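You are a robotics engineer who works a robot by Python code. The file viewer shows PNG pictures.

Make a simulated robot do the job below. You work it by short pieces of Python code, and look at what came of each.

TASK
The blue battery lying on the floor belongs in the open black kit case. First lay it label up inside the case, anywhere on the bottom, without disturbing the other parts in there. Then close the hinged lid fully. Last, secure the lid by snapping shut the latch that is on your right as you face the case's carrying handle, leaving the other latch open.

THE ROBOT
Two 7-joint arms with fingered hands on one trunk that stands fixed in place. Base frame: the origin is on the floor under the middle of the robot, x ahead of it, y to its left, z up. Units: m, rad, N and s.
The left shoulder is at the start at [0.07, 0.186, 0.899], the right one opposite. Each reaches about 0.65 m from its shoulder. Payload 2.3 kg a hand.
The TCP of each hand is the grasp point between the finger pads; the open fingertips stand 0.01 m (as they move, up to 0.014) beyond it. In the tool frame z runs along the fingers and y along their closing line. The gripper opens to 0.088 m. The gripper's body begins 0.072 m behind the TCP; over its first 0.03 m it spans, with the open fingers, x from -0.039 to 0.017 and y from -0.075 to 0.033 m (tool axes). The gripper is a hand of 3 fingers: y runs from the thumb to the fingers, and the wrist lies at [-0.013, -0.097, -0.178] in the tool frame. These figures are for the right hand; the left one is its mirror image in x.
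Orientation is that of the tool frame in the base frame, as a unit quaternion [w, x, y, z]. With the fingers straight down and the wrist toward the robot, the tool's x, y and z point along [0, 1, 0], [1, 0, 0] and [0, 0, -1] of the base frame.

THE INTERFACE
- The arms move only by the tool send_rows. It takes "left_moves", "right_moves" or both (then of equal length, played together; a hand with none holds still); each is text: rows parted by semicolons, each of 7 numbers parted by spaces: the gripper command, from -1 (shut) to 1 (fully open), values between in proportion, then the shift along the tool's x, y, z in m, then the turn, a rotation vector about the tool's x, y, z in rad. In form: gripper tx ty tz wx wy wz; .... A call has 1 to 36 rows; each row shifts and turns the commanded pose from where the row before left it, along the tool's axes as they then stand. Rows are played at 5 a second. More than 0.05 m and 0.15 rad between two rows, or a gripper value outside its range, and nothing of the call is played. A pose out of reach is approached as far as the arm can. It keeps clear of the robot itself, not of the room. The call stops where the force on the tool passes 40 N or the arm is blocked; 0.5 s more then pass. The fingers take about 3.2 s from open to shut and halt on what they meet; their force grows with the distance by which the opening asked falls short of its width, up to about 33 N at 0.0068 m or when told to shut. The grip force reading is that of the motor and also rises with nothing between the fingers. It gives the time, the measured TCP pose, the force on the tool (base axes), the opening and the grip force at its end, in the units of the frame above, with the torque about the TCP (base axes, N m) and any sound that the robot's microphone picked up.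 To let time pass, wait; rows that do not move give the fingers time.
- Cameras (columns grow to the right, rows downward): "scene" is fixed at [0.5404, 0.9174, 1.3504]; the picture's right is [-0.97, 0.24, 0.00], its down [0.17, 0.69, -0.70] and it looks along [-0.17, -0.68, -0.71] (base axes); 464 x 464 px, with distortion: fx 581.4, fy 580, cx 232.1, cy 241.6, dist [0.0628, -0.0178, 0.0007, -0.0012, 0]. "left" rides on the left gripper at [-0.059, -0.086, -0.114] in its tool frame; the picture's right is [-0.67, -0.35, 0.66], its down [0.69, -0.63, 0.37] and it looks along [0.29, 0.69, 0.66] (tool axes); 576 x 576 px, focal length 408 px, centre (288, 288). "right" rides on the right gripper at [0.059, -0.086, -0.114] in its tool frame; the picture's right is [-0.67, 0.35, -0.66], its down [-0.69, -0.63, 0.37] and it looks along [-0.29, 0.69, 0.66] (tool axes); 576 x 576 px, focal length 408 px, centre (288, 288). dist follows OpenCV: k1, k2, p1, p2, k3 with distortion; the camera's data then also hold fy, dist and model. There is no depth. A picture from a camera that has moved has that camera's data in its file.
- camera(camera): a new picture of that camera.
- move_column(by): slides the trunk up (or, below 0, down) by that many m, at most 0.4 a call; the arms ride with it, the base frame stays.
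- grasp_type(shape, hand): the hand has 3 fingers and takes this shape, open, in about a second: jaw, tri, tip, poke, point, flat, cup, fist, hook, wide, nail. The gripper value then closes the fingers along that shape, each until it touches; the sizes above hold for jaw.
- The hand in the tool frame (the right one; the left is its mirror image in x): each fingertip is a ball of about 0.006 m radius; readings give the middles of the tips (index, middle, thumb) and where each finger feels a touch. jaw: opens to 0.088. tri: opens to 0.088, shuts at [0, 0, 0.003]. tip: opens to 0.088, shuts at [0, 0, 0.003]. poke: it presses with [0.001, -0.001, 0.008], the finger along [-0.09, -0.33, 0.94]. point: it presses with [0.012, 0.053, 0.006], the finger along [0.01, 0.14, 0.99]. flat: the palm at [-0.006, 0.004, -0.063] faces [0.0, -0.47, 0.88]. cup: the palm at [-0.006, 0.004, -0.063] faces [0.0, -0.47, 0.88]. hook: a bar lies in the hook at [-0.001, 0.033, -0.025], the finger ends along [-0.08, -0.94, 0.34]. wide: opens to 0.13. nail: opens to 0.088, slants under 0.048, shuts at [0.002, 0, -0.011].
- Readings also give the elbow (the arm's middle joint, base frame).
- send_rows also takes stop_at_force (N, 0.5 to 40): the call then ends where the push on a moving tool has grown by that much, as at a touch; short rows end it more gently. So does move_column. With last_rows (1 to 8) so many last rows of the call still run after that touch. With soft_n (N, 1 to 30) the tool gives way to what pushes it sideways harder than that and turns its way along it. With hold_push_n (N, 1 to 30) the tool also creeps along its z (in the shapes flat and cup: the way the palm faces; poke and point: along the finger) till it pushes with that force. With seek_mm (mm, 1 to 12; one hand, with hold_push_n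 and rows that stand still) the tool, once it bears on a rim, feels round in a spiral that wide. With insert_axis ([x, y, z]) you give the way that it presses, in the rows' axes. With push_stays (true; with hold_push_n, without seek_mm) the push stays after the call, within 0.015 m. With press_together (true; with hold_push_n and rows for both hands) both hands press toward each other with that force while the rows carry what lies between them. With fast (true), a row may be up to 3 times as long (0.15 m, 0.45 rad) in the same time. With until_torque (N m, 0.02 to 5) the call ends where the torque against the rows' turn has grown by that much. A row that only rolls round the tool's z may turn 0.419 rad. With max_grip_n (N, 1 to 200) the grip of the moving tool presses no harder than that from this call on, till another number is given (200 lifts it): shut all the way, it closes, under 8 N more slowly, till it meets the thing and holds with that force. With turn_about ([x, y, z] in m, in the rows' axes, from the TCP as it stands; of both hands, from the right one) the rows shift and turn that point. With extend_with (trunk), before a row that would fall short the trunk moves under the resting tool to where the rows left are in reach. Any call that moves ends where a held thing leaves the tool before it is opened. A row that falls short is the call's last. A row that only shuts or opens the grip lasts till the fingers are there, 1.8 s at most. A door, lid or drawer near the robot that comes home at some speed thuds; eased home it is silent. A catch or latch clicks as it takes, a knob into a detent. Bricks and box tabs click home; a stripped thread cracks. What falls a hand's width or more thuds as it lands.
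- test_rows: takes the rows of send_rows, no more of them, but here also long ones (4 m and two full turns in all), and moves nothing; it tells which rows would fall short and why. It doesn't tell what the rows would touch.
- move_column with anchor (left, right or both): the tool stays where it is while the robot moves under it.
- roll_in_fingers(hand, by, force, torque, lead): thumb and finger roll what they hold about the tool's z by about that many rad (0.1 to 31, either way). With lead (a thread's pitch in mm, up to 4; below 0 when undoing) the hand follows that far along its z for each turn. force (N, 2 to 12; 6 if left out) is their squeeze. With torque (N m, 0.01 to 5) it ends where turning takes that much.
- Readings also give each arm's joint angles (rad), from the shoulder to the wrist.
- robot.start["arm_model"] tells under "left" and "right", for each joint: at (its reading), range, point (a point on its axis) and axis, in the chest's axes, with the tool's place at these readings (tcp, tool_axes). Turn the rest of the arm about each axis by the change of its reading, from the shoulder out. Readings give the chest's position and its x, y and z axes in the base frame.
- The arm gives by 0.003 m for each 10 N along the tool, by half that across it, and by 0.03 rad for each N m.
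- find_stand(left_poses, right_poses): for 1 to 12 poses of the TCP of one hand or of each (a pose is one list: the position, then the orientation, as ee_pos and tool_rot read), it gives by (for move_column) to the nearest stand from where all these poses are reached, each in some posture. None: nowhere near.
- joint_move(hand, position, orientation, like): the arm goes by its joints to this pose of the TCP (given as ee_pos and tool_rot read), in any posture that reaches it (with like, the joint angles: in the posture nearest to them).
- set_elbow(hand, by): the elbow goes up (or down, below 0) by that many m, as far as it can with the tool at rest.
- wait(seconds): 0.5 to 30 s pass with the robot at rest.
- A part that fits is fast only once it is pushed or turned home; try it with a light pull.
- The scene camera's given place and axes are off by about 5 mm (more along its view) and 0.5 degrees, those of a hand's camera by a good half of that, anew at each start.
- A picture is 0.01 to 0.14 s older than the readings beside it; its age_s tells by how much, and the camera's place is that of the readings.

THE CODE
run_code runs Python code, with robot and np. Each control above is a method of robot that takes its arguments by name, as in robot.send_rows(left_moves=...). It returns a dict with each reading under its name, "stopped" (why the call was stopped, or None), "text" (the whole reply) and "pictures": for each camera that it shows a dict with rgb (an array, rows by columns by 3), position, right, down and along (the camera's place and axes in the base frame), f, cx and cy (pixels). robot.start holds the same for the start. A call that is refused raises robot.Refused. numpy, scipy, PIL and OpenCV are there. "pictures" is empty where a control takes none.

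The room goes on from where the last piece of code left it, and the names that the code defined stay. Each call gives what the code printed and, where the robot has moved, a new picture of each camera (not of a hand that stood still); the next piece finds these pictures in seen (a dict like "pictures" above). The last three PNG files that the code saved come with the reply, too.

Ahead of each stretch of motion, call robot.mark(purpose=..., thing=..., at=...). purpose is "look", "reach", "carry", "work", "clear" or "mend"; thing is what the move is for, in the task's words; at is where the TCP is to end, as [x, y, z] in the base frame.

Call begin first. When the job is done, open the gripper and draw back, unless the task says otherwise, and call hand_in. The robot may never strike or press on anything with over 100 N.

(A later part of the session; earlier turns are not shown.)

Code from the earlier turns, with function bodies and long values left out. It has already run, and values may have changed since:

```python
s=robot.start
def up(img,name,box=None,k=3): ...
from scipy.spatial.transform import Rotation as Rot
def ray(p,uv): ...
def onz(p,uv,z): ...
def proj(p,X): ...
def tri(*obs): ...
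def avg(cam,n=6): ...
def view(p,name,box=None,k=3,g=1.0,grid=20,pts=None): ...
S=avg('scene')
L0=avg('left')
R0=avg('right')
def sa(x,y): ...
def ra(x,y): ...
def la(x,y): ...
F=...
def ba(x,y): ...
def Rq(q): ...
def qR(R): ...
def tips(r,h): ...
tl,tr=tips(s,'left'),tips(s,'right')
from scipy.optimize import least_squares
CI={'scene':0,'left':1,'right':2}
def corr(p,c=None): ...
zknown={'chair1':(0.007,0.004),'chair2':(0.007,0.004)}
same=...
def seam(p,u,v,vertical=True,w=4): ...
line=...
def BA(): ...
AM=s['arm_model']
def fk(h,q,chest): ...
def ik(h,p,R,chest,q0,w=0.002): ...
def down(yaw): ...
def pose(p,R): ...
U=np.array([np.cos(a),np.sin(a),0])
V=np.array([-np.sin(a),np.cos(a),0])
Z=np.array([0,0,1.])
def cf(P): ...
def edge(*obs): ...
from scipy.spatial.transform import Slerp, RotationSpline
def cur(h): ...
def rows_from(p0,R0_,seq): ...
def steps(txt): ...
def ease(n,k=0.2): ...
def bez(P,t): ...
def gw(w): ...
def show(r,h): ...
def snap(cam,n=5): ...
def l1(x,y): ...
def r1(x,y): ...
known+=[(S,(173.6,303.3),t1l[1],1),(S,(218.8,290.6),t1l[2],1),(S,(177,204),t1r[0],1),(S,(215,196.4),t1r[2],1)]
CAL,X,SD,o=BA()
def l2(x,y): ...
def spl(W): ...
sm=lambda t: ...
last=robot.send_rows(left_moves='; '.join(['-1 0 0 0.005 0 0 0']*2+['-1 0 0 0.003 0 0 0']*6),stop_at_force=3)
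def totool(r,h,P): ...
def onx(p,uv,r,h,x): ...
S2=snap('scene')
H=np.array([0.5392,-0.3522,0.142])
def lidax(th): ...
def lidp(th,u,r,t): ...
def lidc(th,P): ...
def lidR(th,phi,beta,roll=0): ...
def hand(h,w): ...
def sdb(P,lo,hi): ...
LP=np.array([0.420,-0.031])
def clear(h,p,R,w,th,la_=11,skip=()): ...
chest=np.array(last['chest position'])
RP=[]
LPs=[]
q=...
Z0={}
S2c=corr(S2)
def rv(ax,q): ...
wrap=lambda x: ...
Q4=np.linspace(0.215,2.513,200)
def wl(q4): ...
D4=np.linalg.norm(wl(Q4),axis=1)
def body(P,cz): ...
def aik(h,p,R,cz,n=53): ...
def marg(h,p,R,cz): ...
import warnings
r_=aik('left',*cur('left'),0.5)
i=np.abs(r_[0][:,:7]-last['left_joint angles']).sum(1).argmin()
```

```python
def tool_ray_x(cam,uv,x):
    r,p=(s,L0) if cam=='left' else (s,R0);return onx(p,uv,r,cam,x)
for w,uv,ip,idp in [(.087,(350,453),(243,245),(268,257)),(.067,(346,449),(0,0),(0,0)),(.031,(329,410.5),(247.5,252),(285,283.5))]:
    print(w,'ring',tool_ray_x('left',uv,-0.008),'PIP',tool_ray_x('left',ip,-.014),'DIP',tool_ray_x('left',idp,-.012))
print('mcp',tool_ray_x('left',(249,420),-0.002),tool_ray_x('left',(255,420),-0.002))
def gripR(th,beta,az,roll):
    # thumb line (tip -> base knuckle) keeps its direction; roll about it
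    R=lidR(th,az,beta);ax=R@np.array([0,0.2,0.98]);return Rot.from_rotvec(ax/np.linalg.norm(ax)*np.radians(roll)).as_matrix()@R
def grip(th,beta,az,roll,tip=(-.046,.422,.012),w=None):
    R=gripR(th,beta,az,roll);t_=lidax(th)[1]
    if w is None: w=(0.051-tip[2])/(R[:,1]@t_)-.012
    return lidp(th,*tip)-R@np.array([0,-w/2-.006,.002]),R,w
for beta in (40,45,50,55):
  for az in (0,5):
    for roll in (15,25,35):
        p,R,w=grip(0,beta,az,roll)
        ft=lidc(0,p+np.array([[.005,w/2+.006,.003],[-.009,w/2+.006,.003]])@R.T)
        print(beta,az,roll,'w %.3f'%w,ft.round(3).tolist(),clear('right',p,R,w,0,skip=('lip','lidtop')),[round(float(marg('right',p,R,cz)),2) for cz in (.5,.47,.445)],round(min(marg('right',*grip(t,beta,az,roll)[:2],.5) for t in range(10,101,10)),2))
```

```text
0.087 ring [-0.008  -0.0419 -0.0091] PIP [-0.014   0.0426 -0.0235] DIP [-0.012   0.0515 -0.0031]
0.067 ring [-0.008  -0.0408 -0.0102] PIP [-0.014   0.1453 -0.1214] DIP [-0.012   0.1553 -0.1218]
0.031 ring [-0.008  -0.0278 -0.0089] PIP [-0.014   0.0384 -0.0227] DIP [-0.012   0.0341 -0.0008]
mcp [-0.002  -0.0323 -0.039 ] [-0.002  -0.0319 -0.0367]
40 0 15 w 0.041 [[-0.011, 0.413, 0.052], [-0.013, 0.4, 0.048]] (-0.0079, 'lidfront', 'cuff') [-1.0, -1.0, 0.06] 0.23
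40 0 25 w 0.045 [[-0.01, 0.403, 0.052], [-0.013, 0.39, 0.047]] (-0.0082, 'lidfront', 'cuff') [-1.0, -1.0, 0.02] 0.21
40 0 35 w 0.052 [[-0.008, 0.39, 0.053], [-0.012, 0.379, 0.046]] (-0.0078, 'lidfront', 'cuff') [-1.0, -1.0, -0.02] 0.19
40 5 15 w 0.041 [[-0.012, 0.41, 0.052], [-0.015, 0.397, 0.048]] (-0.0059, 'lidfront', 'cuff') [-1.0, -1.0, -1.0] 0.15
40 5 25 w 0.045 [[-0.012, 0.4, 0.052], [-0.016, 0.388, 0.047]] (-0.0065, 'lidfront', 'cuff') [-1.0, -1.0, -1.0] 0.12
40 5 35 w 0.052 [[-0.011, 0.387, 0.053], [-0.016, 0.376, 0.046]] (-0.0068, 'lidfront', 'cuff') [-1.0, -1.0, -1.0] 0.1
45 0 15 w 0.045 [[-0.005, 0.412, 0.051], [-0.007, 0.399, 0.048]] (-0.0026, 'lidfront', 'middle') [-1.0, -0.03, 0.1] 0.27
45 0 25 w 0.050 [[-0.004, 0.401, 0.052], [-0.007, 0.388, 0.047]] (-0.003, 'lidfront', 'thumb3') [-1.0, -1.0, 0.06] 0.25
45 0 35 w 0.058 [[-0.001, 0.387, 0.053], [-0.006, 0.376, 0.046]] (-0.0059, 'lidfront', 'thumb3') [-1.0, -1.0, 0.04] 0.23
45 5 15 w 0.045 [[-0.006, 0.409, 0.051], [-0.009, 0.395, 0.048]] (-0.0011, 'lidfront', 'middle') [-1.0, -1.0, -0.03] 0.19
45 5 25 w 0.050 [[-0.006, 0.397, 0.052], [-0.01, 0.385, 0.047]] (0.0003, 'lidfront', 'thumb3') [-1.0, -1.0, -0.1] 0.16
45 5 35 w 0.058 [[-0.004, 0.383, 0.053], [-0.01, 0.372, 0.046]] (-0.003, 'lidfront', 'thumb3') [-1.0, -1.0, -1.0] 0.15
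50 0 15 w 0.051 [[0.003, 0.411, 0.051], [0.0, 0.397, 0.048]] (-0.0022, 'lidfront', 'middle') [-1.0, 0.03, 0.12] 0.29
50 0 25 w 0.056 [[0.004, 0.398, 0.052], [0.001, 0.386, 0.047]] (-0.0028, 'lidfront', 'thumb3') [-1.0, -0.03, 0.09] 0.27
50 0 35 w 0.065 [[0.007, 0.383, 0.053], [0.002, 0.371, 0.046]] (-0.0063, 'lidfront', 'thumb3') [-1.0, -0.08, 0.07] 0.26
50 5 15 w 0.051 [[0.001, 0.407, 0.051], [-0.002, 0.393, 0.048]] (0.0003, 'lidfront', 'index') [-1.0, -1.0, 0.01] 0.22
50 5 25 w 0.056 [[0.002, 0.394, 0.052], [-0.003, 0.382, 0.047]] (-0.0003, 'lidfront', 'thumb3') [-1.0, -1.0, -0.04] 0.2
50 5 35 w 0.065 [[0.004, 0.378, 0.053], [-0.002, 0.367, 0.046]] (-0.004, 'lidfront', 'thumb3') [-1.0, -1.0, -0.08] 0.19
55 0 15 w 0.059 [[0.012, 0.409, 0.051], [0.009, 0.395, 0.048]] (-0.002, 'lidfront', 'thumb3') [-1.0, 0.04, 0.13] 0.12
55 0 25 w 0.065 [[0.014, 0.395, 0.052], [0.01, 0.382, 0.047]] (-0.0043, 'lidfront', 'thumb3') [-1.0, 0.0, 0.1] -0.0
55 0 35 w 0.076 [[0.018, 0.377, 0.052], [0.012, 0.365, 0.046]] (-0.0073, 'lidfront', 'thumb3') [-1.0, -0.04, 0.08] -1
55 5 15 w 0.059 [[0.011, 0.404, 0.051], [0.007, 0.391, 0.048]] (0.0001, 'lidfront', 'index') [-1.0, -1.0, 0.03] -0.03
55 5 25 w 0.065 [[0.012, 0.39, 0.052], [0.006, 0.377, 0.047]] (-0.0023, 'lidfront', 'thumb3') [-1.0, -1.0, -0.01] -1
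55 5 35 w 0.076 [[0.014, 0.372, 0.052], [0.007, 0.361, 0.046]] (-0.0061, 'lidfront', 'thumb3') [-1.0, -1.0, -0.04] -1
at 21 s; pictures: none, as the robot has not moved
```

```python
pl,Rl=cur('left');pr,Rr=cur('right')
def trial(beta,az,roll,tip):
    sq=[(np.array([.42,-.3,.55]),Slerp([0,1],Rot.from_matrix([Rr,gripR(100,beta,az,roll)]))(.6).as_matrix(),1)]
    for th in list(range(100,10,-10))+[15,10,8,6,4,2,0]:
        p,R,w=grip(th,beta,az,roll,tip);sq.append((p,R,gw(w)))
    ls=[(pl+[0,0,.18],Rl,.3)]+[(np.array([.36,.28,.2]),lidR(0,55,38),.3)]*(len(sq)-1)
    print((beta,az,roll,tip),len(sq),robot.test_rows(left_moves=rows_from(pl,Rl,ls),right_moves=rows_from(pr,Rr,sq))['text'])
trial(50,0,18,(-.052,.423,.013))
trial(50,8,18,(-.052,.423,.013))
```

```text
(50, 0, 18, (-0.052, 0.423, 0.013)) 17 right hand would fall short: row 16, 17 (row 16: the arm would meet the robot's body; short by 0.013 m and 0.035 rad; no clear posture reaches the last pose from here; with extend_with the robot looks for a place from which the rows are in reach)
left fingertips at the last pose, as now bent (base frame): [[0.362, 0.266, 0.214], [0.374, 0.273, 0.215], [0.35, 0.291, 0.181]]
right fingertips at the last pose, as now bent (base frame): [[0.562, 0.051, 0.204], [0.561, 0.038, 0.201], [0.489, 0.079, 0.144]]
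(50, 8, 18, (-0.052, 0.423, 0.013)) 17 right hand would fall short: row 14, 15, 16, 17 (row 14: the arm would meet the robot's body; short by 0.007 m and 0.017 rad; no clear posture reaches the last pose from here; with extend_with the robot looks for a place from which the rows are in reach)
left fingertips at the last pose, as now bent (base frame): [[0.362, 0.266, 0.214], [0.374, 0.273, 0.215], [0.35, 0.291, 0.181]]
right fingertips at the last pose, as now bent (base frame): [[0.558, 0.043, 0.204], [0.554, 0.03, 0.201], [0.489, 0.081, 0.143]]
at 21 s; pictures: scene
```

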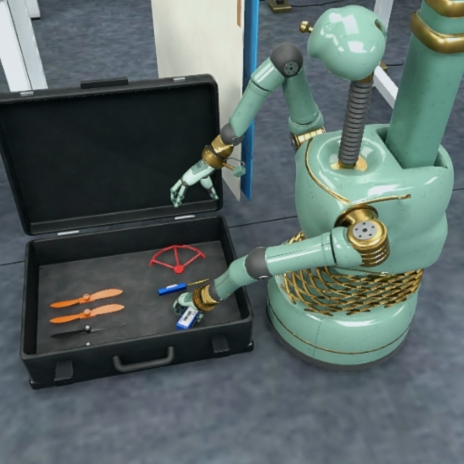

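```python
def ringw(w): return np.array([0,np.interp(w,[0,.031,.067,.088],[-.019,-.031,-.044,-.045]),-.0148])
def hand(h,w):
    y=w/2+0.006;f=lambda a_,b_:a_+(b_-a_)*(w-.031)/.056
    tt=np.array([0,-y,.002]);ip=ringw(w)
    iD,iP,mD,mP=[.005,f(.028,.045),-.008],[.006,f(.033,.037),-.029],[-.01,f(.033,.055),-.011],[-.012,f(.045,.052),-.034]
    segs=[('thumb',tt,ip,.006,.0075),('thumb2',ip,[0,-.035,-.04],.007,.010),('thumb3',[0,-.035,-.04],[.005,-.024,-.075],.011,.015),
     ('index',[.005,y,.003],iD,.006,.006),('index2',iD,iP,.006,.008),('index3',iP,[.005,.025,-.063],.008,.01),
     ('middle',[-.009,y,.003],mD,.006,.006),('middle2',mD,mP,.006,.008),('middle3',mP,[-.013,.03,-.072],.008,.01),
     ('palm',[-.004,.012,-.078],[-.006,-.025,-.105],.018,.022),('cuff',[-.013,-.05,-.118],[-.013,-.097,-.178],.034,.028),('cam',[.062,-.092,-.12],[.064,-.096,-.124],.022,.022)]
    out=[]
    for n,a_,b_,r0,r1_ in segs:
        for t in np.linspace(0,1,5):
            p=np.array(a_)*(1-t)+np.array(b_)*t
            out.append((n,p*([1,1,1] if h=='right' else [-1,1,1]),r0*(1-t)+r1_*t))
    return [o[0] for o in out],np.array([o[1] for o in out]),np.array([o[2] for o in out])
def armclear(q,cz,th,h='right'):
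    J=fk(h,q,np.array([.003,0,cz]))[2];t=np.linspace(0,1,8)[:,None]
    W=np.vstack([J[1]*(1-t)+J[3]*t,J[3]*(1-t)+J[5]*t]);rad=np.r_[np.full(8,.04),np.linspace(.04,.03,8)]
    return min((sdb(lidc(th,W),[-.29,.008,0],[.29,.41,.045])-rad).min(),(sdb(W,[0.05,-1,0],[.17,-.525,1.5])-rad).min()),J[3]
def gpose(th,beta,az,roll,w,ring):
    R=gripR(th,beta,az,roll);return lidp(th,*ring)-R@ringw(w),R
for th,beta,az in [(100,20,30),(100,25,25),(100,30,25),(100,35,25),(100,30,30),(90,38,22),(82,46,20),(70,47,17),(55,47,13),(40,47,10),(25,47,6),(10,47,3),(0,47,3)]:
    p,R=gpose(th,beta,az,22,.055,(-.066,.424,.015));r_=aik('right',p,R,.445)
    if r_ is None: print(th,beta,az,None);continue
    Qs=r_[0][r_[1]>0.0];cl=[armclear(q[:7],.445,th) for q in Qs]
    cl.sort(key=lambda c:c[1][2])
    print(th,beta,az,round(r_[1].max(),2),'q4 %.2f'%Qs[0,3],[(c[1].round(2).tolist(),round(float(c[0]),3)) for c in cl[::max(1,len(cl)//3)]+cl[-1:]])
```

```text
100 20 30 0.64 q4 0.99 [([0.19, -0.38, 0.48], -0.027), ([0.15, -0.39, 0.52], -0.0), ([0.13, -0.37, 0.56], 0.025), ([0.17, -0.29, 0.62], 0.057), ([0.17, -0.29, 0.62], 0.057)]
100 25 25 0.68 q4 1.03 [([0.18, -0.38, 0.47], -0.026), ([0.14, -0.39, 0.51], -0.001), ([0.26, -0.26, 0.55], 0.027), ([0.17, -0.3, 0.62], 0.044)]
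100 30 25 0.57 q4 0.92 [([0.18, -0.38, 0.48], -0.028), ([0.15, -0.39, 0.51], -0.004), ([0.25, -0.28, 0.55], 0.017), ([0.18, -0.31, 0.61], 0.036), ([0.18, -0.31, 0.61], 0.036)]
100 35 25 0.43 q4 0.78 [([0.19, -0.38, 0.48], -0.032), ([0.25, -0.31, 0.52], -0.005), ([0.15, -0.38, 0.55], 0.008), ([0.18, -0.32, 0.59], 0.025), ([0.18, -0.32, 0.59], 0.025)]
100 30 30 0.41 q4 0.76 [([0.2, -0.37, 0.5], -0.026), ([0.16, -0.38, 0.52], -0.004), ([0.24, -0.29, 0.56], 0.023), ([0.18, -0.32, 0.6], 0.038), ([0.18, -0.32, 0.6], 0.038)]
90 38 22 0.81 q4 1.29 [([0.28, -0.28, 0.46], -0.03), ([0.29, -0.24, 0.51], -0.011), ([0.12, -0.39, 0.55], 0.011), ([0.16, -0.27, 0.64], 0.045), ([0.16, -0.27, 0.64], 0.045)]
82 46 20 0.84 q4 1.44 [([0.29, -0.25, 0.45], -0.044), ([0.15, -0.39, 0.51], 0.02), ([0.12, -0.38, 0.56], 0.027), ([0.15, -0.24, 0.65], 0.046)]
70 47 17 0.77 q4 1.74 [([0.3, -0.15, 0.44], -0.032), ([0.18, -0.38, 0.51], 0.037), ([0.15, -0.37, 0.56], 0.043), ([0.14, -0.19, 0.66], 0.045), ([0.14, -0.19, 0.66], 0.045)]
55 47 13 0.58 q4 1.93 [([0.27, -0.28, 0.41], 0.011), ([0.22, -0.34, 0.53], 0.037), ([0.19, -0.32, 0.59], 0.037), ([0.14, -0.18, 0.66], 0.037), ([0.14, -0.18, 0.66], 0.037)]
40 47 10 0.62 q4 1.89 [([0.27, -0.17, 0.33], -0.046), ([0.28, -0.27, 0.47], 0.032), ([0.25, -0.25, 0.57], 0.032), ([0.18, -0.13, 0.64], 0.032), ([0.18, -0.13, 0.64], 0.032)]
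25 47 6 0.44 q4 1.66 [([0.21, -0.1, 0.28], -0.026), ([0.27, -0.17, 0.33], 0.016), ([0.3, -0.18, 0.49], 0.026), ([0.24, -0.1, 0.57], 0.026)]
10 47 3 0.29 q4 1.21 [([0.19, -0.08, 0.27], 0.01), ([0.24, -0.13, 0.3], 0.021), ([0.29, -0.13, 0.39], 0.022), ([0.28, -0.09, 0.45], 0.022)]
0 47 3 0.02 q4 0.61 [([0.22, -0.08, 0.31], 0.022), ([0.23, -0.08, 0.32], 0.022), ([0.23, -0.08, 0.32], 0.022), ([0.24, -0.08, 0.33], 0.022)]
at 21 s; pictures: none, as the robot has not moved
```

```python
DZ=np.array([0,0,.055])
sq=[(np.array([.42,-.3,.6]),Slerp([0,1],Rot.from_matrix([Rr,gripR(100,22,25,22)]))(.6).as_matrix(),1)]
for th,beta,az,dr in [(100,22,25,.04),(100,22,27,0),(90,38,22,0),(82,46,20,0),(70,48,17,0),(55,48,13,0),(40,48,10,0),(25,48,6,0),(10,48,3,0),(4,48,2,0),(2,48,2,0),(0,48,2,0),(-1,48,2,0),(-2,48,2,0),(-3,48,2,0)]:
    p,R=gpose(th,beta,az,20,.06,(-.066,.423+dr,.015));sq.append((p+DZ,R,.4))
ls=[(pl+[0,0,.18],Rl,.3)]+[(np.array([.36,.26,.2]),lidR(0,55,38),.3)]*(len(sq)-1)
print(len(sq),robot.test_rows(left_moves=rows_from(pl,Rl,ls),right_moves=rows_from(pr,Rr,sq))['text'])
ppre,Rpre=gpose(100,22,25,20,.066,(-.066,.423+.045,.002));ppre=ppre+DZ;print(ppre)
n=22;T=ease(n,.2);sl=Slerp([0,1],Rot.from_matrix([Rr,Rpre]))
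rs=[(pr,Rr,1)]+[(bez([pr,[.40,-.2,.52],[.47,-.33,.69],ppre],t),sl(t).as_matrix(),gw(.088-.022*t)) for t in np.clip(T,0,1)]
pst=np.array([.35,.235,.215]);Rst=lidR(0,55,50)
c=spl([pl,pl+[-.001,.002,.07],[.405,-.01,.2],[.385,.09,.245],pst]);sl2=Slerp([0,1],Rot.from_matrix([Rl,Rst]))
ls=[(pl,Rl,gw(.055))]+[(c(t),sl2(float(sm((t-.25)/.75))).as_matrix(),gw(.055)) for t in np.clip(T,0,1)]
rwl,rwr=rows_from(pl,Rl,ls),rows_from(pr,Rr,rs);print(steps(rwl),steps(rwr))
print(min(clear('right',p,R,.07,100) for p,R,g in rs),min(clear('left',p,R,.055,100) for p,R,g in ls))
print(clear('right',ppre-DZ,Rpre,.066,100),clear('left',pst-DZ,Rst,.055,100))
print(robot.test_rows(left_moves=rwl,right_moves=rwr)['text'])
q=np.array(last['right_joint angles'])
for p,R,g in rs[::2]:
    q,e=ik('right',p,R,chest,q);print(q.round(2),round(e,4),armclear(q,.5,100))
def camat(h,p,R):
    r0,c0=(s,corr(L0 if h=='left' else R0));M=R@Rq(r0[h+'_tool_rot']).T;q=dict(c0)
    for k in ('right','down','along'): q[k]=M@c0[k]
    q['position']=p+M@(c0['position']-r0[h+'_ee_pos']);return q
print('latch px',proj(camat('left',pst-DZ,Rst),[lidp(0,-.188,.42,-.03),lidp(0,-.188,.48,-.015),lidp(0,-.06,.42,.02)]))
print('lip px',proj(camat('right',ppre-DZ,Rpre),[lidp(100,-.06,.43,.025),lidp(100,.06,.43,.025)]))
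```

```text
16 right hand would fall short: row 14, 15, 16 (row 14: the arm would meet the robot's body; short by 0.009 m and 0.017 rad; no clear posture reaches the last pose from here; it does with the tool turned by [0.349, 0.209, 0.314] rad about the base axes; with extend_with the robot looks for a place from which the rows are in reach)
left fingertips at the last pose, as now bent (base frame): [[0.362, 0.246, 0.214], [0.374, 0.253, 0.215], [0.35, 0.271, 0.181]]
right fingertips at the last pose, as now bent (base frame): [[0.563, 0.047, 0.236], [0.561, 0.033, 0.233], [0.494, 0.077, 0.172]]
[ 0.4901 -0.4614  0.6274]
(23, np.float64(0.0229), np.float64(0.0802)) (23, np.float64(0.0273), np.float64(0.1133))
(0.0386, 'lip', 'middle') (0.0224, 'side', 'cam')
(0.0145, 'lidtop', 'middle') (0.0822, 'latch', 'index')
every row is in reach
left fingertips at the last pose, as now bent (base frame): [[0.353, 0.219, 0.226], [0.365, 0.226, 0.226], [0.338, 0.249, 0.199]]
right fingertips at the last pose, as now bent (base frame): [[0.501, -0.499, 0.602], [0.496, -0.493, 0.591], [0.482, -0.42, 0.658]]
[ 2.9  -0.01 -0.01  2.41 -0.11  0.15  0.11] 0.0 (np.float64(0.19181064496706823), array([ 0.1461, -0.1839,  0.7169]))
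[ 2.96  0.03 -0.03  2.38 -0.19  0.07  0.23] 0.0017 (np.float64(0.18694294392087085), array([ 0.1334, -0.1938,  0.7208]))
[ 2.96 -0.39 -0.4   2.29  1.49 -0.58 -1.17] 0.0015 (np.float64(0.1737151935607188), array([ 0.1292, -0.1065,  0.7075]))
[ 2.96 -0.39 -0.58  2.14  1.3  -0.75 -0.82] 0.002 (np.float64(0.16276315877897116), array([ 0.1276, -0.1099,  0.7092]))
[ 2.93 -0.35 -0.72  1.97  1.2  -0.87 -0.52] 0.0 (np.float64(0.16151832345167047), array([ 0.131 , -0.1207,  0.7119]))
[ 2.89 -0.27 -0.84  1.78  1.14 -0.97 -0.25] 0.0 (np.float64(0.16377805422680475), array([ 0.1405, -0.14  ,  0.7139]))
[ 2.83 -0.18 -0.93  1.57  1.12 -1.04  0.02] 0.0 (np.float64(0.16861841556182508), array([ 0.1524, -0.1636,  0.7134]))
[ 2.76 -0.07 -1.    1.37  1.11 -1.1   0.28] 0.0 (np.float64(0.17273337016420906), array([ 0.1651, -0.19  ,  0.7091]))
[ 2.69  0.05 -1.06  1.17  1.12 -1.13  0.53] 0.0 (np.float64(0.16074418526128895), array([ 0.1773, -0.2178,  0.7006]))
[ 2.62  0.18 -1.1   1.    1.14 -1.13  0.77] 0.0 (np.float64(0.14537270457622387), array([ 0.1881, -0.2456,  0.6878]))
[ 2.56  0.27 -1.12  0.88  1.16 -1.11  0.95] 0.0 (np.float64(0.13344249920911572), array([ 0.1956, -0.2673,  0.6742]))
[ 2.53  0.32 -1.12  0.84  1.17 -1.1   1.02] 0.0 (np.float64(0.12263566970182456), array([ 0.1986, -0.2764,  0.6673]))
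latch px [[451.1887 251.2334]
 [405.3377 289.9022]
 [302.2704 282.0351]]
lip px [[312.4148 405.5924]
 [123.8684 344.9381]]
at 21 s; pictures: scene
```

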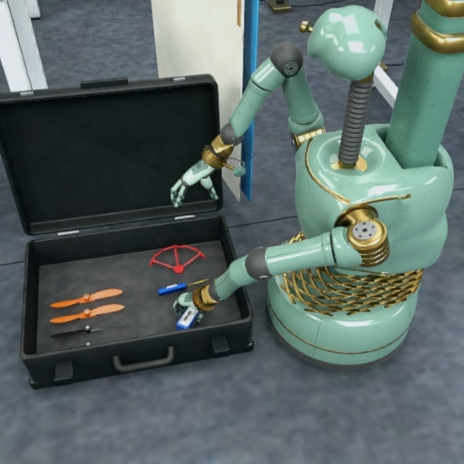

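```python
robot.mark(purpose='clear',thing='blue battery',at=pst.tolist())
last=robot.send_rows(left_moves=rows_from(pl,Rl,ls[:1]));print(last['stopped'],last['left_width'],last.get('left_touch'))
assert last['left_width']>0.048
pl,Rl=cur('left');pr,Rr=cur('right')
robot.mark(purpose='reach',thing='hinged lid',at=(ppre-DZ-[0,0,.045]).round(3).tolist())
last=robot.send_rows(left_moves=rows_from(pl,Rl,ls[1:]),right_moves=rows_from(pr,Rr,rs[1:]));show(last,'both')
```

```text
None 0.0542 None
stopped: None
t: 29.7
left_ee_pos: [0.3488, 0.2354, 0.2158]
left_tool_rot: [0.328, 0.901, 0.268, 0.096]
left_contact_force: [-0.1, -0.1, 0.5]
left_ft_torque: [-0.01, -0.02, 0.02]
left_width: 0.0547
left_finger_force: 0.0
left_shape: jaw
left_fingertips: [[-0.0054, 0.0332, 0.003], [0.0091, 0.0331, 0.0022], [0.0005, -0.0343, 0.0027]]
left_joint angles: [1.607, 1.148, 0.323, 1.487, -2.258, 1.112, 0.307]
left_elbow: [0.1709, 0.3933, 0.4825]
right_ee_pos: [0.4901, -0.4599, 0.6252]
right_tool_rot: [-0.311, 0.788, -0.104, 0.521]
right_contact_force: [0.1, 0.7, 0.0]
right_ft_torque: [0.0, -0.03, 0.01]
right_width: 0.0664
right_finger_force: 0.2
right_shape: jaw
right_fingertips: [[0.005, 0.0391, 0.0026], [-0.0093, 0.0401, 0.0031], [0.0007, -0.04, 0.0018]]
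right_joint angles: [2.552, 1.089, 1.121, 0.918, 1.676, 1.208, -1.213]
right_elbow: [0.1485, -0.3765, 0.5973]
left joints allow a turn about the tool's z of: [3.84, -6.109]
right joints allow a turn about the tool's z of: [0.175, -1.222]
trunk travel left (down, up): [-0.057, 0.783]
chest position: [0.0014, -0.0006, 0.5035]
chest axes: [[1.0, 0.0, -0.0035], [0.0, 1.0, 0.0004], [0.0035, -0.0004, 1.0]]
at 30 s; pictures: scene, right, left
```

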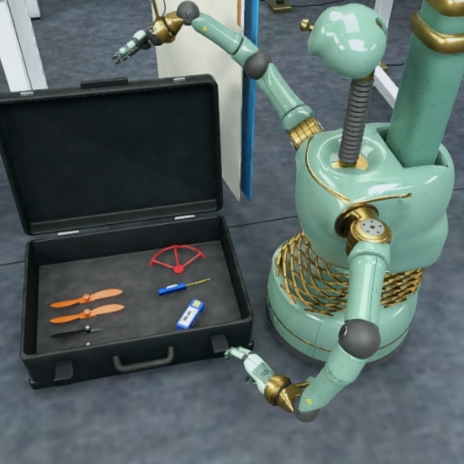

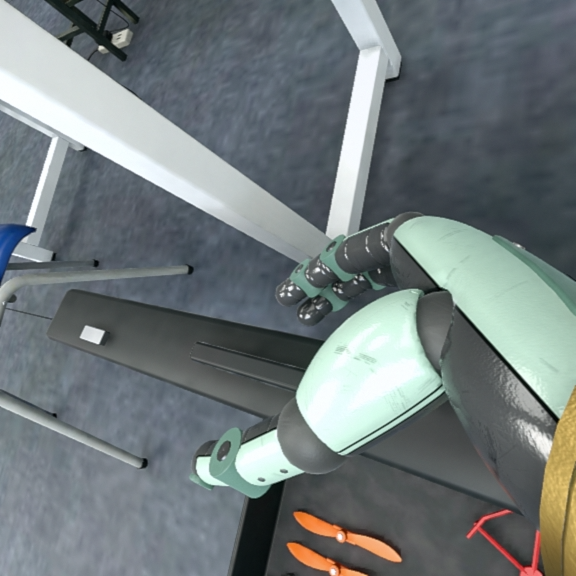

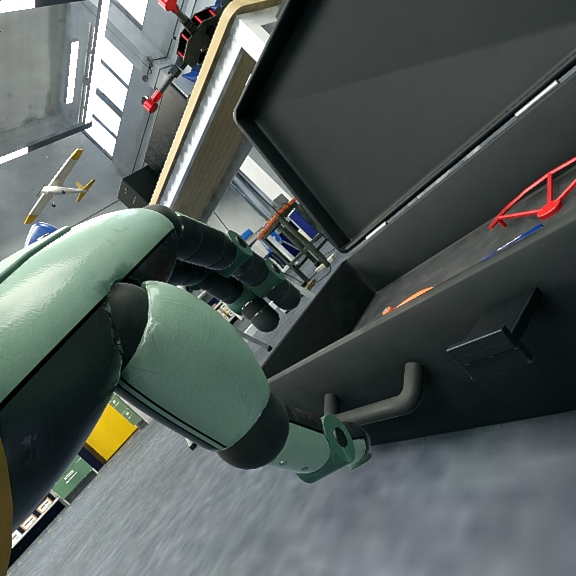

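```python
R2=snap('right');L6=snap('left');S3=snap('scene');st6=last
def boxpts(th,lo,hi): return [lidp(th,u,r,t) for u in (lo[0],hi[0]) for r in (lo[1],hi[1]) for t in (lo[2],hi[2])]
mp=boxpts(100,[-.06,.41,.021],[.06,.432,.031])+[lidp(100,u,.41,t) for u in np.linspace(-.29,.29,13) for t in (0,.045)]
view(R2,'a.png',(30,270,350,430),5,0.55,20,proj(corr(R2),mp))
view(L6,'b.png',(300,240,576,460),5,0.45,20,proj(corr(L6),[lidp(0,u,.41,-.002) for u in np.linspace(-.29,.29,13)]))
view(L6,'c.png',(220,0,576,300),4,0.5,20,proj(corr(L6),mp+[lidp(0,u,0,0) for u in (-.2,-.14,.14,.2)]))
```

```text
at 30 s; pictures: a.png, b.png, c.png
```

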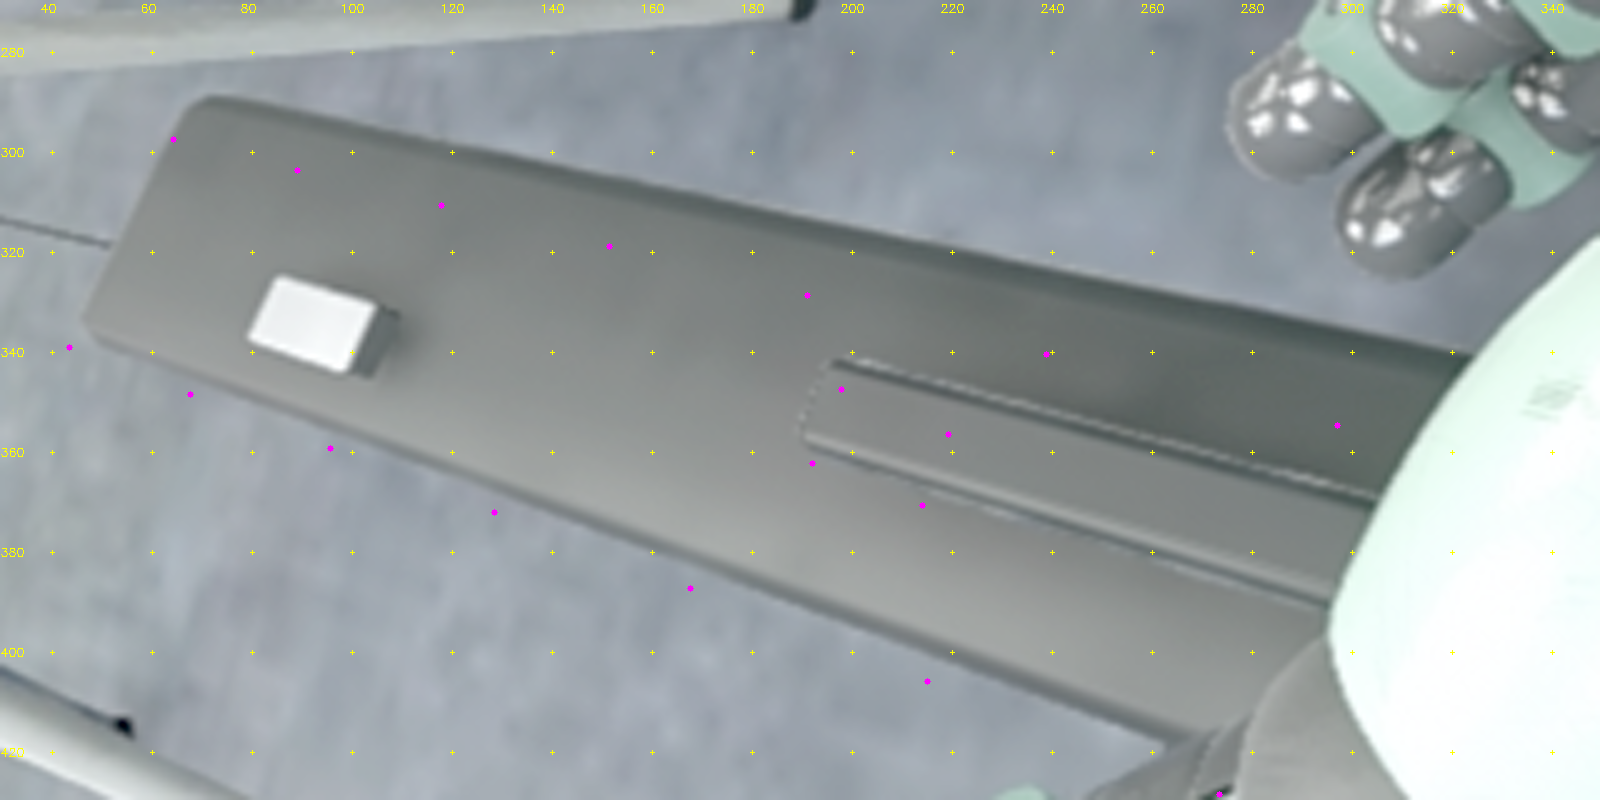

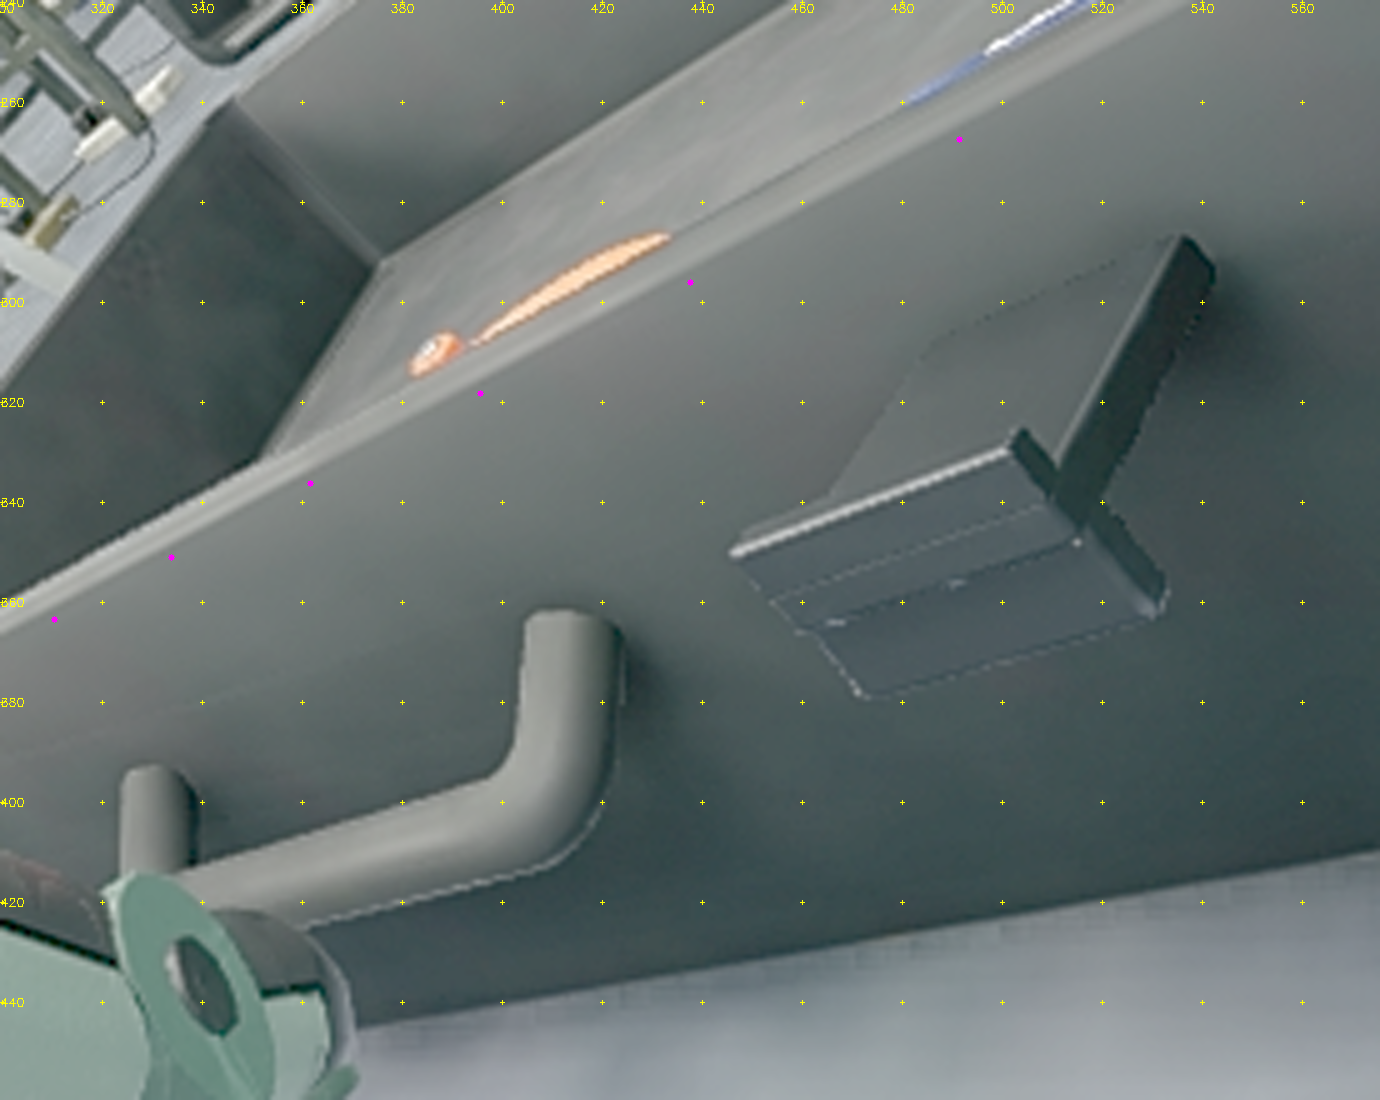

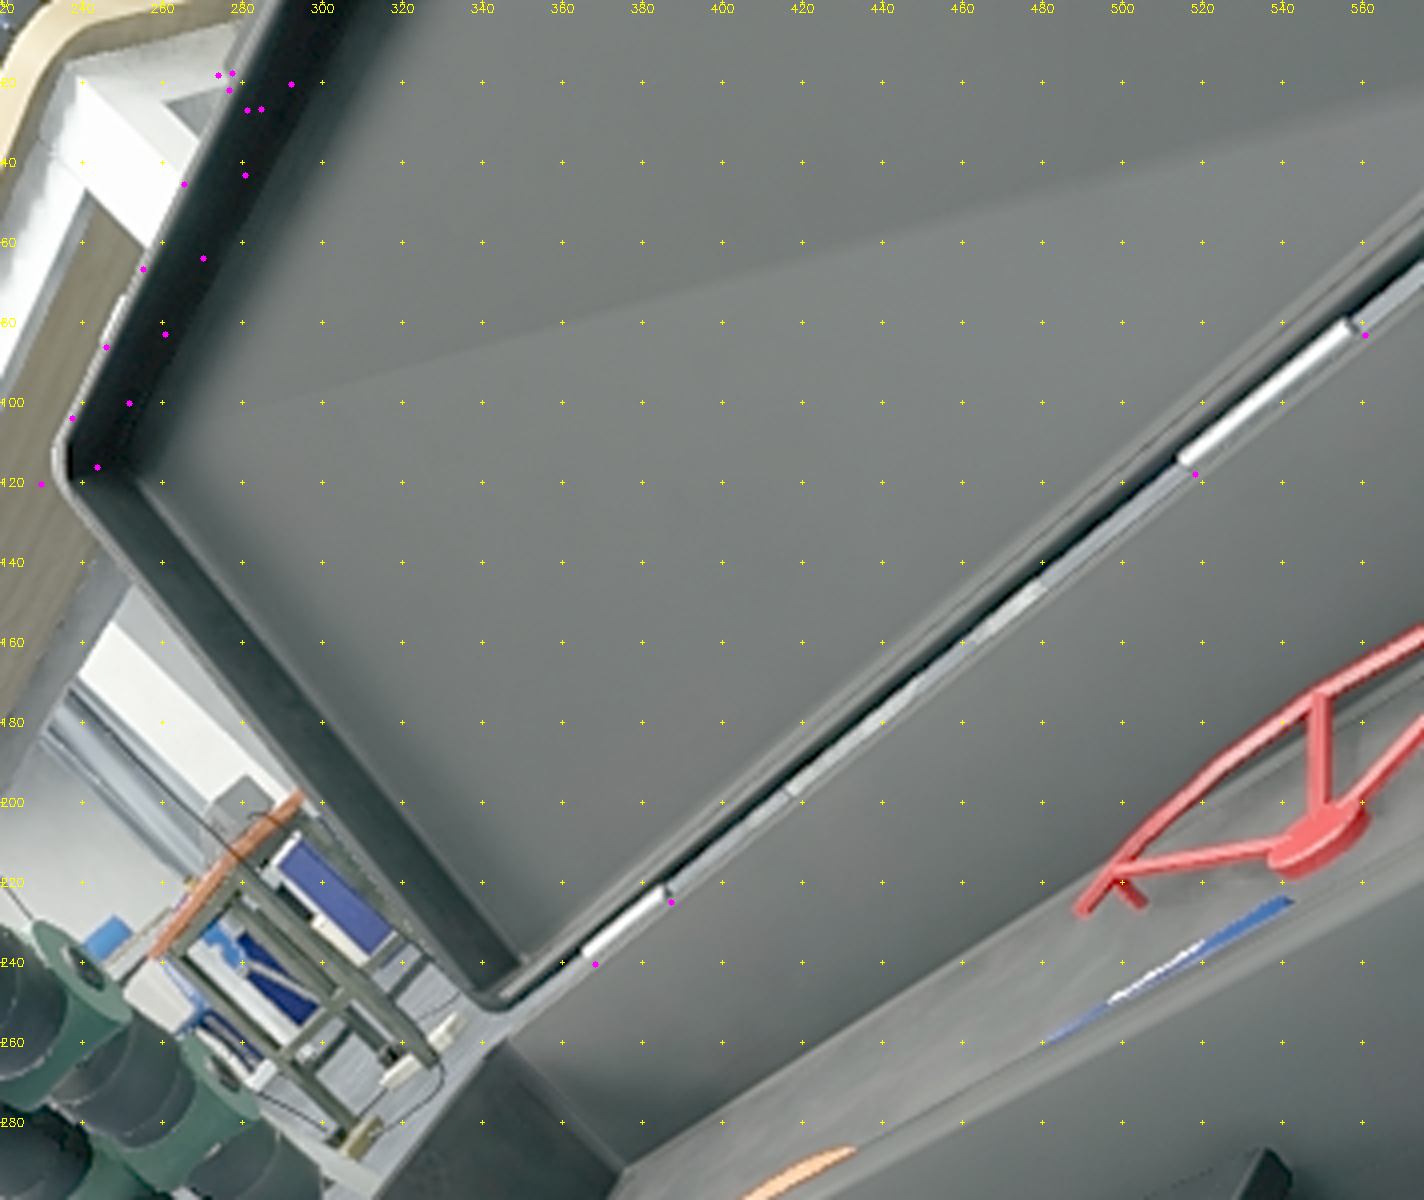

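```python
def r2(x,y): return (x/5+30-.4,y/5+270-.4)
def l6b(x,y): return (x/5+300-.4,y/5+240-.4)
def l6c(x,y): return (x/4+220-.375,y/4-.375)
F['hingeF_far']+=[(L6,l6c(586,957))];F['hingeF_near']+=[(L6,l6c(667,889))]
F['hingeN_far']+=[(L6,l6c(1183,462))];F['hingeN_near']+=[(L6,l6c(1353,323))]
F['floor_back_far']+=[(L6,l6b(385,261))]
F['guard']+=[(L6,l6c(1316,836))]
F['handle_root_near']+=[(L6,l6b(573,635))]
F['latchN_tip_far']+=[(L6,l6b(727,551))]
F['latchN_tip_near']=[(L6,l6b(1011,445)),(S,(229.9,349.6))]
F['latchN_root_near']=[(L6,l6b(1183,232)),(S,(224.3,333.4))]
F['latchN_root_far']=[(L6,l6b(935,340)),(S,(210.4,336))]
F['chair1']+=[(R2,(144.5,463.5))]
F['hub4']+=[(R2,(341.3,536.8))];F['hub3']+=[(R2,(334.5,571.5))]
F['keeperF']=[(R2,r2(312,324)),(S,sa(107,131))]
F['lip_far_top_front']=[(R2,r2(797,440)),(S,(80,82.3))]
F['lip_far_top_back']=[(R2,r2(830,356)),(S,(80.5,80.2))]
same[:]=[same[0],same[1],same[2],['lip_far_top_front','lip_near_top_front'],['latchN_tip_far','latchN_tip_near','latchF_tip_far','latchF_tip_near'],['latchN_root_near','latchN_root_far','latchF_root_far','latchF_root_near']]
t6r,t6l=tips(st6,'right'),tips(st6,'left')
known+=[(R0,(297,279),tr[0],2),(R0,(317,299.5),tr[1],2),(L0,(275,274.5),tl[0],2),(L0,(255,295.5),tl[1],2),(R2,r2(1291,120),t6r[0],2),(R2,r2(1399,216),t6r[1],2),(L6,(287.5,297),t6l[0],2.5),(L6,(265.5,319.5),t6l[1],2.5)]
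def projf(p,M,pos,Xs):
    c=(np.atleast_2d(Xs)-pos)@M;x,y=c[:,0]/c[:,2],c[:,1]/c[:,2]
    if 'dist' in p:
        k1,k2,p1,p2,_=p['dist'];r=x*x+y*y;f=1+k1*r+k2*r*r;x,y=x*f+2*p1*x*y+p2*(r+2*x*x),y*f+p1*(r+2*y*y)+2*p2*x*y
    return np.c_[p['f']*x+p['cx'],p.get('fy',p['f'])*y+p['cy']]
def BA():
    names=list(F);X0=[tri(*[(corr(p),uv) for p,uv in F[k]])[0] if len(F[k])>1 else onz(*F[k][0],0.13) for k in names]
    pics={id(p):p for k in names for p,_ in F[k]};pics.update({id(k[0]):k[0] for k in known})
    hp=[i for i in pics if pics[i]['cam']!='scene'];n0=20+6*len(hp)
    def res(x):
        c=x[:18].reshape(3,6);ln=x[18:20];e=x[20:n0].reshape(-1,6);X=dict(zip(names,x[n0:].reshape(-1,3)));r=[]
        r+=list(c[0,:3]/0.008)+list(c[0,3:]/[.005,.005,.01])+list((e/([.0015]*3+[.0005]*3)).ravel())
        for i in (1,2): r+=list(c[i,:3]/0.005)+list(c[i,3:]/.003)
        C={}
        for i,p in pics.items():
            cc=c[CI[p['cam']]]+(e[hp.index(i)] if i in hp else 0);M=np.stack([p['right'],p['down'],p['along']],1)
            C[i]=(M@Rot.from_rotvec(cc[:3]).as_matrix(),p['position']+M@cc[3:])
        for k in names:
            for p,uv in F[k]: r+=list((projf(p,*C[id(p)],X[k])[0]-uv)/((0.6 if p['cam']=='scene' else 0.8)*(3 if k.startswith(('rim_front_far','handle')) else 1)))
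        for p,uv,Y,sg in known: r+=list((projf(p,*C[id(p)],Y)[0]-uv)/sg)
        for k,(z,sg) in zknown.items(): r.append((X[k][2]-z)/sg)
        for g in same:
            zs=np.array([X[k][2] for k in g]);r+=list((zs-zs.mean())/0.001)
        for p,uv in line:
            Y=onz(corr(p,c),uv,0);r.append((Y[1]-ln[0]-ln[1]*Y[0])/0.003)
        return np.array(r)
    o=least_squares(res,np.r_[CAL.ravel(),-0.416,0,np.zeros(6*len(hp)),np.ravel(X0)],loss='soft_l1',f_scale=2,x_scale=0.01,max_nfev=40)
    sd=np.sqrt(np.diag(np.linalg.inv(o.jac.T@o.jac)))
    return o.x[:18].reshape(3,6),dict(zip(names,o.x[n0:].reshape(-1,3))),dict(zip(names,sd[n0:].reshape(-1,3))),o
zknown['floor_back_far']=(0.0405,0.002)
CAL,X,SD,o=BA();print(CAL,o.cost);print(o.x[20:56].reshape(-1,6))
hs=np.array([X[k] for k in same[1]]);H=hs.mean(0);d=hs[0]+hs[1]-hs[2]-hs[3];print('H',H,np.arctan2(d[1],d[0]))
d=X['latchF_tip_far']+X['latchF_tip_near']-X['latchN_tip_far']-X['latchN_tip_near'];print(np.arctan2(d[1],d[0]))
for k in X: print(k,X[k],lidc(100 if k.startswith(('lip','keep')) else 0,X[k]),SD[k])
```

```text
[[-0.0081  0.0041 -0.0081 -0.0009  0.0064  0.0007]
 [-0.0031  0.0026 -0.0039 -0.0015  0.0009 -0.0008]
 [-0.0019  0.0011  0.0041  0.0021 -0.0023 -0.0025]] 32.891623433507206
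[[ 0.0002 -0.0001  0.0006 -0.0001 -0.0004 -0.0001]
 [ 0.0008 -0.0005 -0.0007 -0.0003  0.0001 -0.0001]
 [-0.      0.0002  0.0005 -0.     -0.0001  0.0002]
 [ 0.0011 -0.0001 -0.0002  0.     -0.0002  0.    ]
 [-0.0015  0.0001  0.      0.0001  0.0007  0.    ]
 [-0.0009  0.0004 -0.      0.0003  0.     -0.0002]]
H [ 0.5384 -0.3516  0.1481] -0.035744286474553855
-0.03917460769007026
hub_front [ 0.6902 -0.0191  0.0598] [ 0.139   0.338  -0.0883] [0.0012 0.001  0.0014]
hub2 [ 0.6883 -0.0736  0.0594] [ 0.1392  0.2834 -0.0887] [0.0012 0.001  0.0014]
hub3 [ 0.686  -0.1286  0.0595] [ 0.1389  0.2284 -0.0886] [0.0012 0.001  0.0014]
hub4 [ 0.684  -0.1834  0.0593] [ 0.1391  0.1736 -0.0888] [0.0013 0.0011 0.0015]
guard [ 0.4128 -0.2343  0.046 ] [-0.13    0.1124 -0.1021] [0.001  0.0012 0.0016]
hingeF_far [ 0.738  -0.3583  0.1481] [ 0.1996  0.0008 -0.    ] [0.0016 0.0018 0.0015]
hingeF_near [ 0.6785 -0.357   0.1482] [ 0.1401 -0.0001  0.0001] [0.0015 0.0015 0.0014]
hingeN_far [ 0.3982 -0.3461  0.1481] [-0.1403  0.0001  0.    ] [0.001  0.0014 0.0014]
hingeN_near [ 0.3391 -0.3449  0.1479] [-0.1995 -0.0009 -0.0001] [0.0011 0.0016 0.0014]
rim_front_far [0.8288 0.043  0.1415] [ 0.2752  0.4054 -0.0066] [0.0033 0.002  0.0026]
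rim_back_far [ 0.8179 -0.3459  0.1418] [ 0.279   0.0163 -0.0063] [0.0019 0.0023 0.0026]
floor_back_far [ 0.8126 -0.3453  0.0432] [ 0.2737  0.0166 -0.1049] [0.0018 0.0021 0.0018]
latchF_tip_far [0.7638 0.1174 0.1341] [ 0.2074  0.4772 -0.014 ] [0.0013 0.0011 0.0011]
latchF_tip_near [0.7226 0.1198 0.1341] [ 0.1661  0.4781 -0.014 ] [0.0012 0.0011 0.0012]
latchF_root_far [0.7591 0.059  0.1178] [ 0.2049  0.4186 -0.0303] [0.0014 0.0012 0.0013]
latchF_root_near [0.7232 0.0607 0.1174] [ 0.169   0.4189 -0.0307] [0.0013 0.0011 0.0013]
handle_root_far [0.6222 0.0597 0.0903] [ 0.068   0.4141 -0.0578] [0.0035 0.0023 0.0061]
lip_near_top_front [ 0.4762 -0.4457  0.566 ] [-0.0586  0.4283  0.0224] [0.0015 0.0022 0.0017]
lip_near_bot_front [ 0.4778 -0.4452  0.5509] [-0.0571  0.4133  0.0245] [0.0016 0.0029 0.0026]
driver_end [ 0.4835 -0.1527  0.0592] [-0.0625  0.1966 -0.0888] [0.0014 0.0017 0.0033]
chair1 [ 1.261  -0.1176  0.0077] [ 0.7131  0.2613 -0.1404] [0.0038 0.0017 0.0024]
chair2 [ 1.7285 -0.1179  0.008 ] [ 1.1803  0.2787 -0.1401] [0.0076 0.0027 0.0031]
rim_front_near [0.273  0.0605 0.1416] [-0.2809  0.4016 -0.0065] [0.0019 0.0029 0.0028]
rim_back_near [ 0.255  -0.3277  0.1416] [-0.2841  0.013  -0.0065] [0.0022 0.004  0.0028]
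handle_root_near [0.4829 0.0643 0.0908] [-0.0713  0.4135 -0.0573] [0.0021 0.002  0.0027]
driver_tip [ 0.3312 -0.1693  0.0539] [-0.214   0.1743 -0.0942] [0.0011 0.0013 0.0034]
floor_front_far [0.8197 0.0298 0.0432] [ 0.2665  0.3917 -0.1049] [0.0027 0.0012 0.0028]
latchN_tip_far [0.3849 0.1327 0.1352] [-0.1718  0.4781 -0.0129] [0.0009 0.0009 0.0008]
latchN_tip_near [0.3451 0.1342 0.1351] [-0.2117  0.478  -0.013 ] [0.0011 0.0016 0.0011]
latchN_root_near [0.3446 0.0734 0.1176] [-0.2098  0.4172 -0.0305] [0.0011 0.0018 0.0012]
latchN_root_far [0.3814 0.0728 0.1181] [-0.1731  0.4181 -0.03  ] [0.0012 0.0017 0.0012]
keeperF [ 0.7266 -0.4496  0.5557] [0.1918 0.4172 0.0186] [0.0017 0.001  0.0013]
lip_far_top_front [ 0.5947 -0.4514  0.5662] [0.0601 0.4287 0.0236] [0.0015 0.0008 0.0014]
lip_far_top_back [ 0.5928 -0.4626  0.5657] [0.0586 0.4302 0.0348] [0.0015 0.0008 0.0015]
at 30 s; pictures: none, as the robot has not moved
```

```python
def onlid(p,uv,th,axis,val):
    o,d=ray(corr(p),uv);a_=lidc(th,o);b_=lidc(th,o+d)-a_;return a_+b_*(val-a_[axis])/b_[axis]
for nm,q,r in [('rim edge far',(120,350),.407),('rim edge mid',(700,568),.407),('rim edge near',(1170,738),.407),('top edge far',(230,97),.403),('top mid',(900,240),.403),('top near',(1450,352),.403),('lip front a',(805,440),.429),('lip front b',(1320,600),.429),('lip back a',(835,359),.429),('lip back b',(1370,503),.429),('keeper a',(278,275),.4175),('keeper b',(248,338),.4175),('keeper c',(346,374),.4175),('keeper d',(378,306),.4175)]:
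    print(nm,onlid(R2,r2(*q),100,1,r))
print('rim near',onlid(R2,(500,506),100,1,.407),onlid(R2,(365,455),100,1,.407))
uk=onlid(R2,r2(346,374),100,1,.4175)[0];print('keeper root',onlid(R2,r2(370,380),100,0,uk),onlid(R2,r2(401,313),100,0,uk))
print('rim outer edge',onlid(L6,l6c(150,250),100,2,0.001),onlid(L6,l6c(240,30),100,2,0.001))
print('lip root',onlid(R0,(355.3,485),100,2,.023),onlid(R0,(365,443),100,2,.023),'tip',onlid(R0,(367,486),100,2,.023),onlid(R0,(379,437),100,2,.023))
for nm,q,u in [('hook top out',(1011,445),-.2115),('hook top in',(1022,426),-.2115),('plate top end',(1050,500),-.2105),('plate bot end',(1078,540),-.2105),('tab end out',(1155,617),-.2115),('tab end in',(1169,585),-.2115),('root top',(1183,232),-.2098),('root bot',(1218,268),-.2098),('plate bot near tab',(1105,495),-.2105),('plate top near hook',(1055,470),-.2105)]:
    print(nm,onlid(L6,l6b(*q),0,0,u))
print('front rim',onlid(L6,l6b(1000,100),0,1,.409),onlid(L6,l6b(1000,70),0,1,.399),'bottom',onlid(L6,l6b(1000,915),0,1,.409))
```

```text
rim edge far [0.2664 0.407  0.0042]
rim edge mid [0.0927 0.407  0.0046]
rim edge near [0.0062 0.407  0.0054]
top edge far [0.2794 0.403  0.0577]
top mid [0.0832 0.403  0.0579]
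top near [-0.0124  0.403   0.0587]
lip front a [0.0593 0.429  0.0248]
lip front b [-0.0214  0.429   0.0247]
lip back a [0.0596 0.429  0.0357]
lip back b [-0.0236  0.429   0.0358]
keeper a [0.2088 0.4175 0.0258]
keeper b [0.2088 0.4175 0.0142]
keeper c [0.1772 0.4175 0.0139]
keeper d [0.177  0.4175 0.0258]
rim near [-0.1201  0.407   0.0055] [-0.0592  0.407   0.0056]
keeper root [0.1772 0.413  0.0142] [0.1772 0.4129 0.026 ]
rim outer edge [0.1365 0.4076 0.001 ] [0.0276 0.4143 0.001 ]
lip root [-0.0569  0.4127  0.023 ] [-0.0035  0.4105  0.023 ] tip [-0.0572  0.4276  0.023 ] [0.0046 0.4274 0.023 ]
hook top out [-0.2115  0.4781 -0.0124]
hook top in [-0.2115  0.4742 -0.0131]
plate top end [-0.2105  0.4788 -0.02  ]
plate bot end [-0.2105  0.4803 -0.0248]
tab end out [-0.2115  0.4818 -0.036 ]
tab end in [-0.2115  0.4759 -0.037 ]
root top [-0.2098  0.4177 -0.0298]
root bot [-0.2098  0.4178 -0.0364]
plate bot near tab [-0.2105  0.471  -0.0269]
plate top near hook [-0.2105  0.4742 -0.0196]
front rim [-0.2     0.409  -0.0058] [-0.1975  0.399  -0.0061] bottom [-0.0909  0.409  -0.1437]
at 30 s; pictures: none, as the robot has not moved
```

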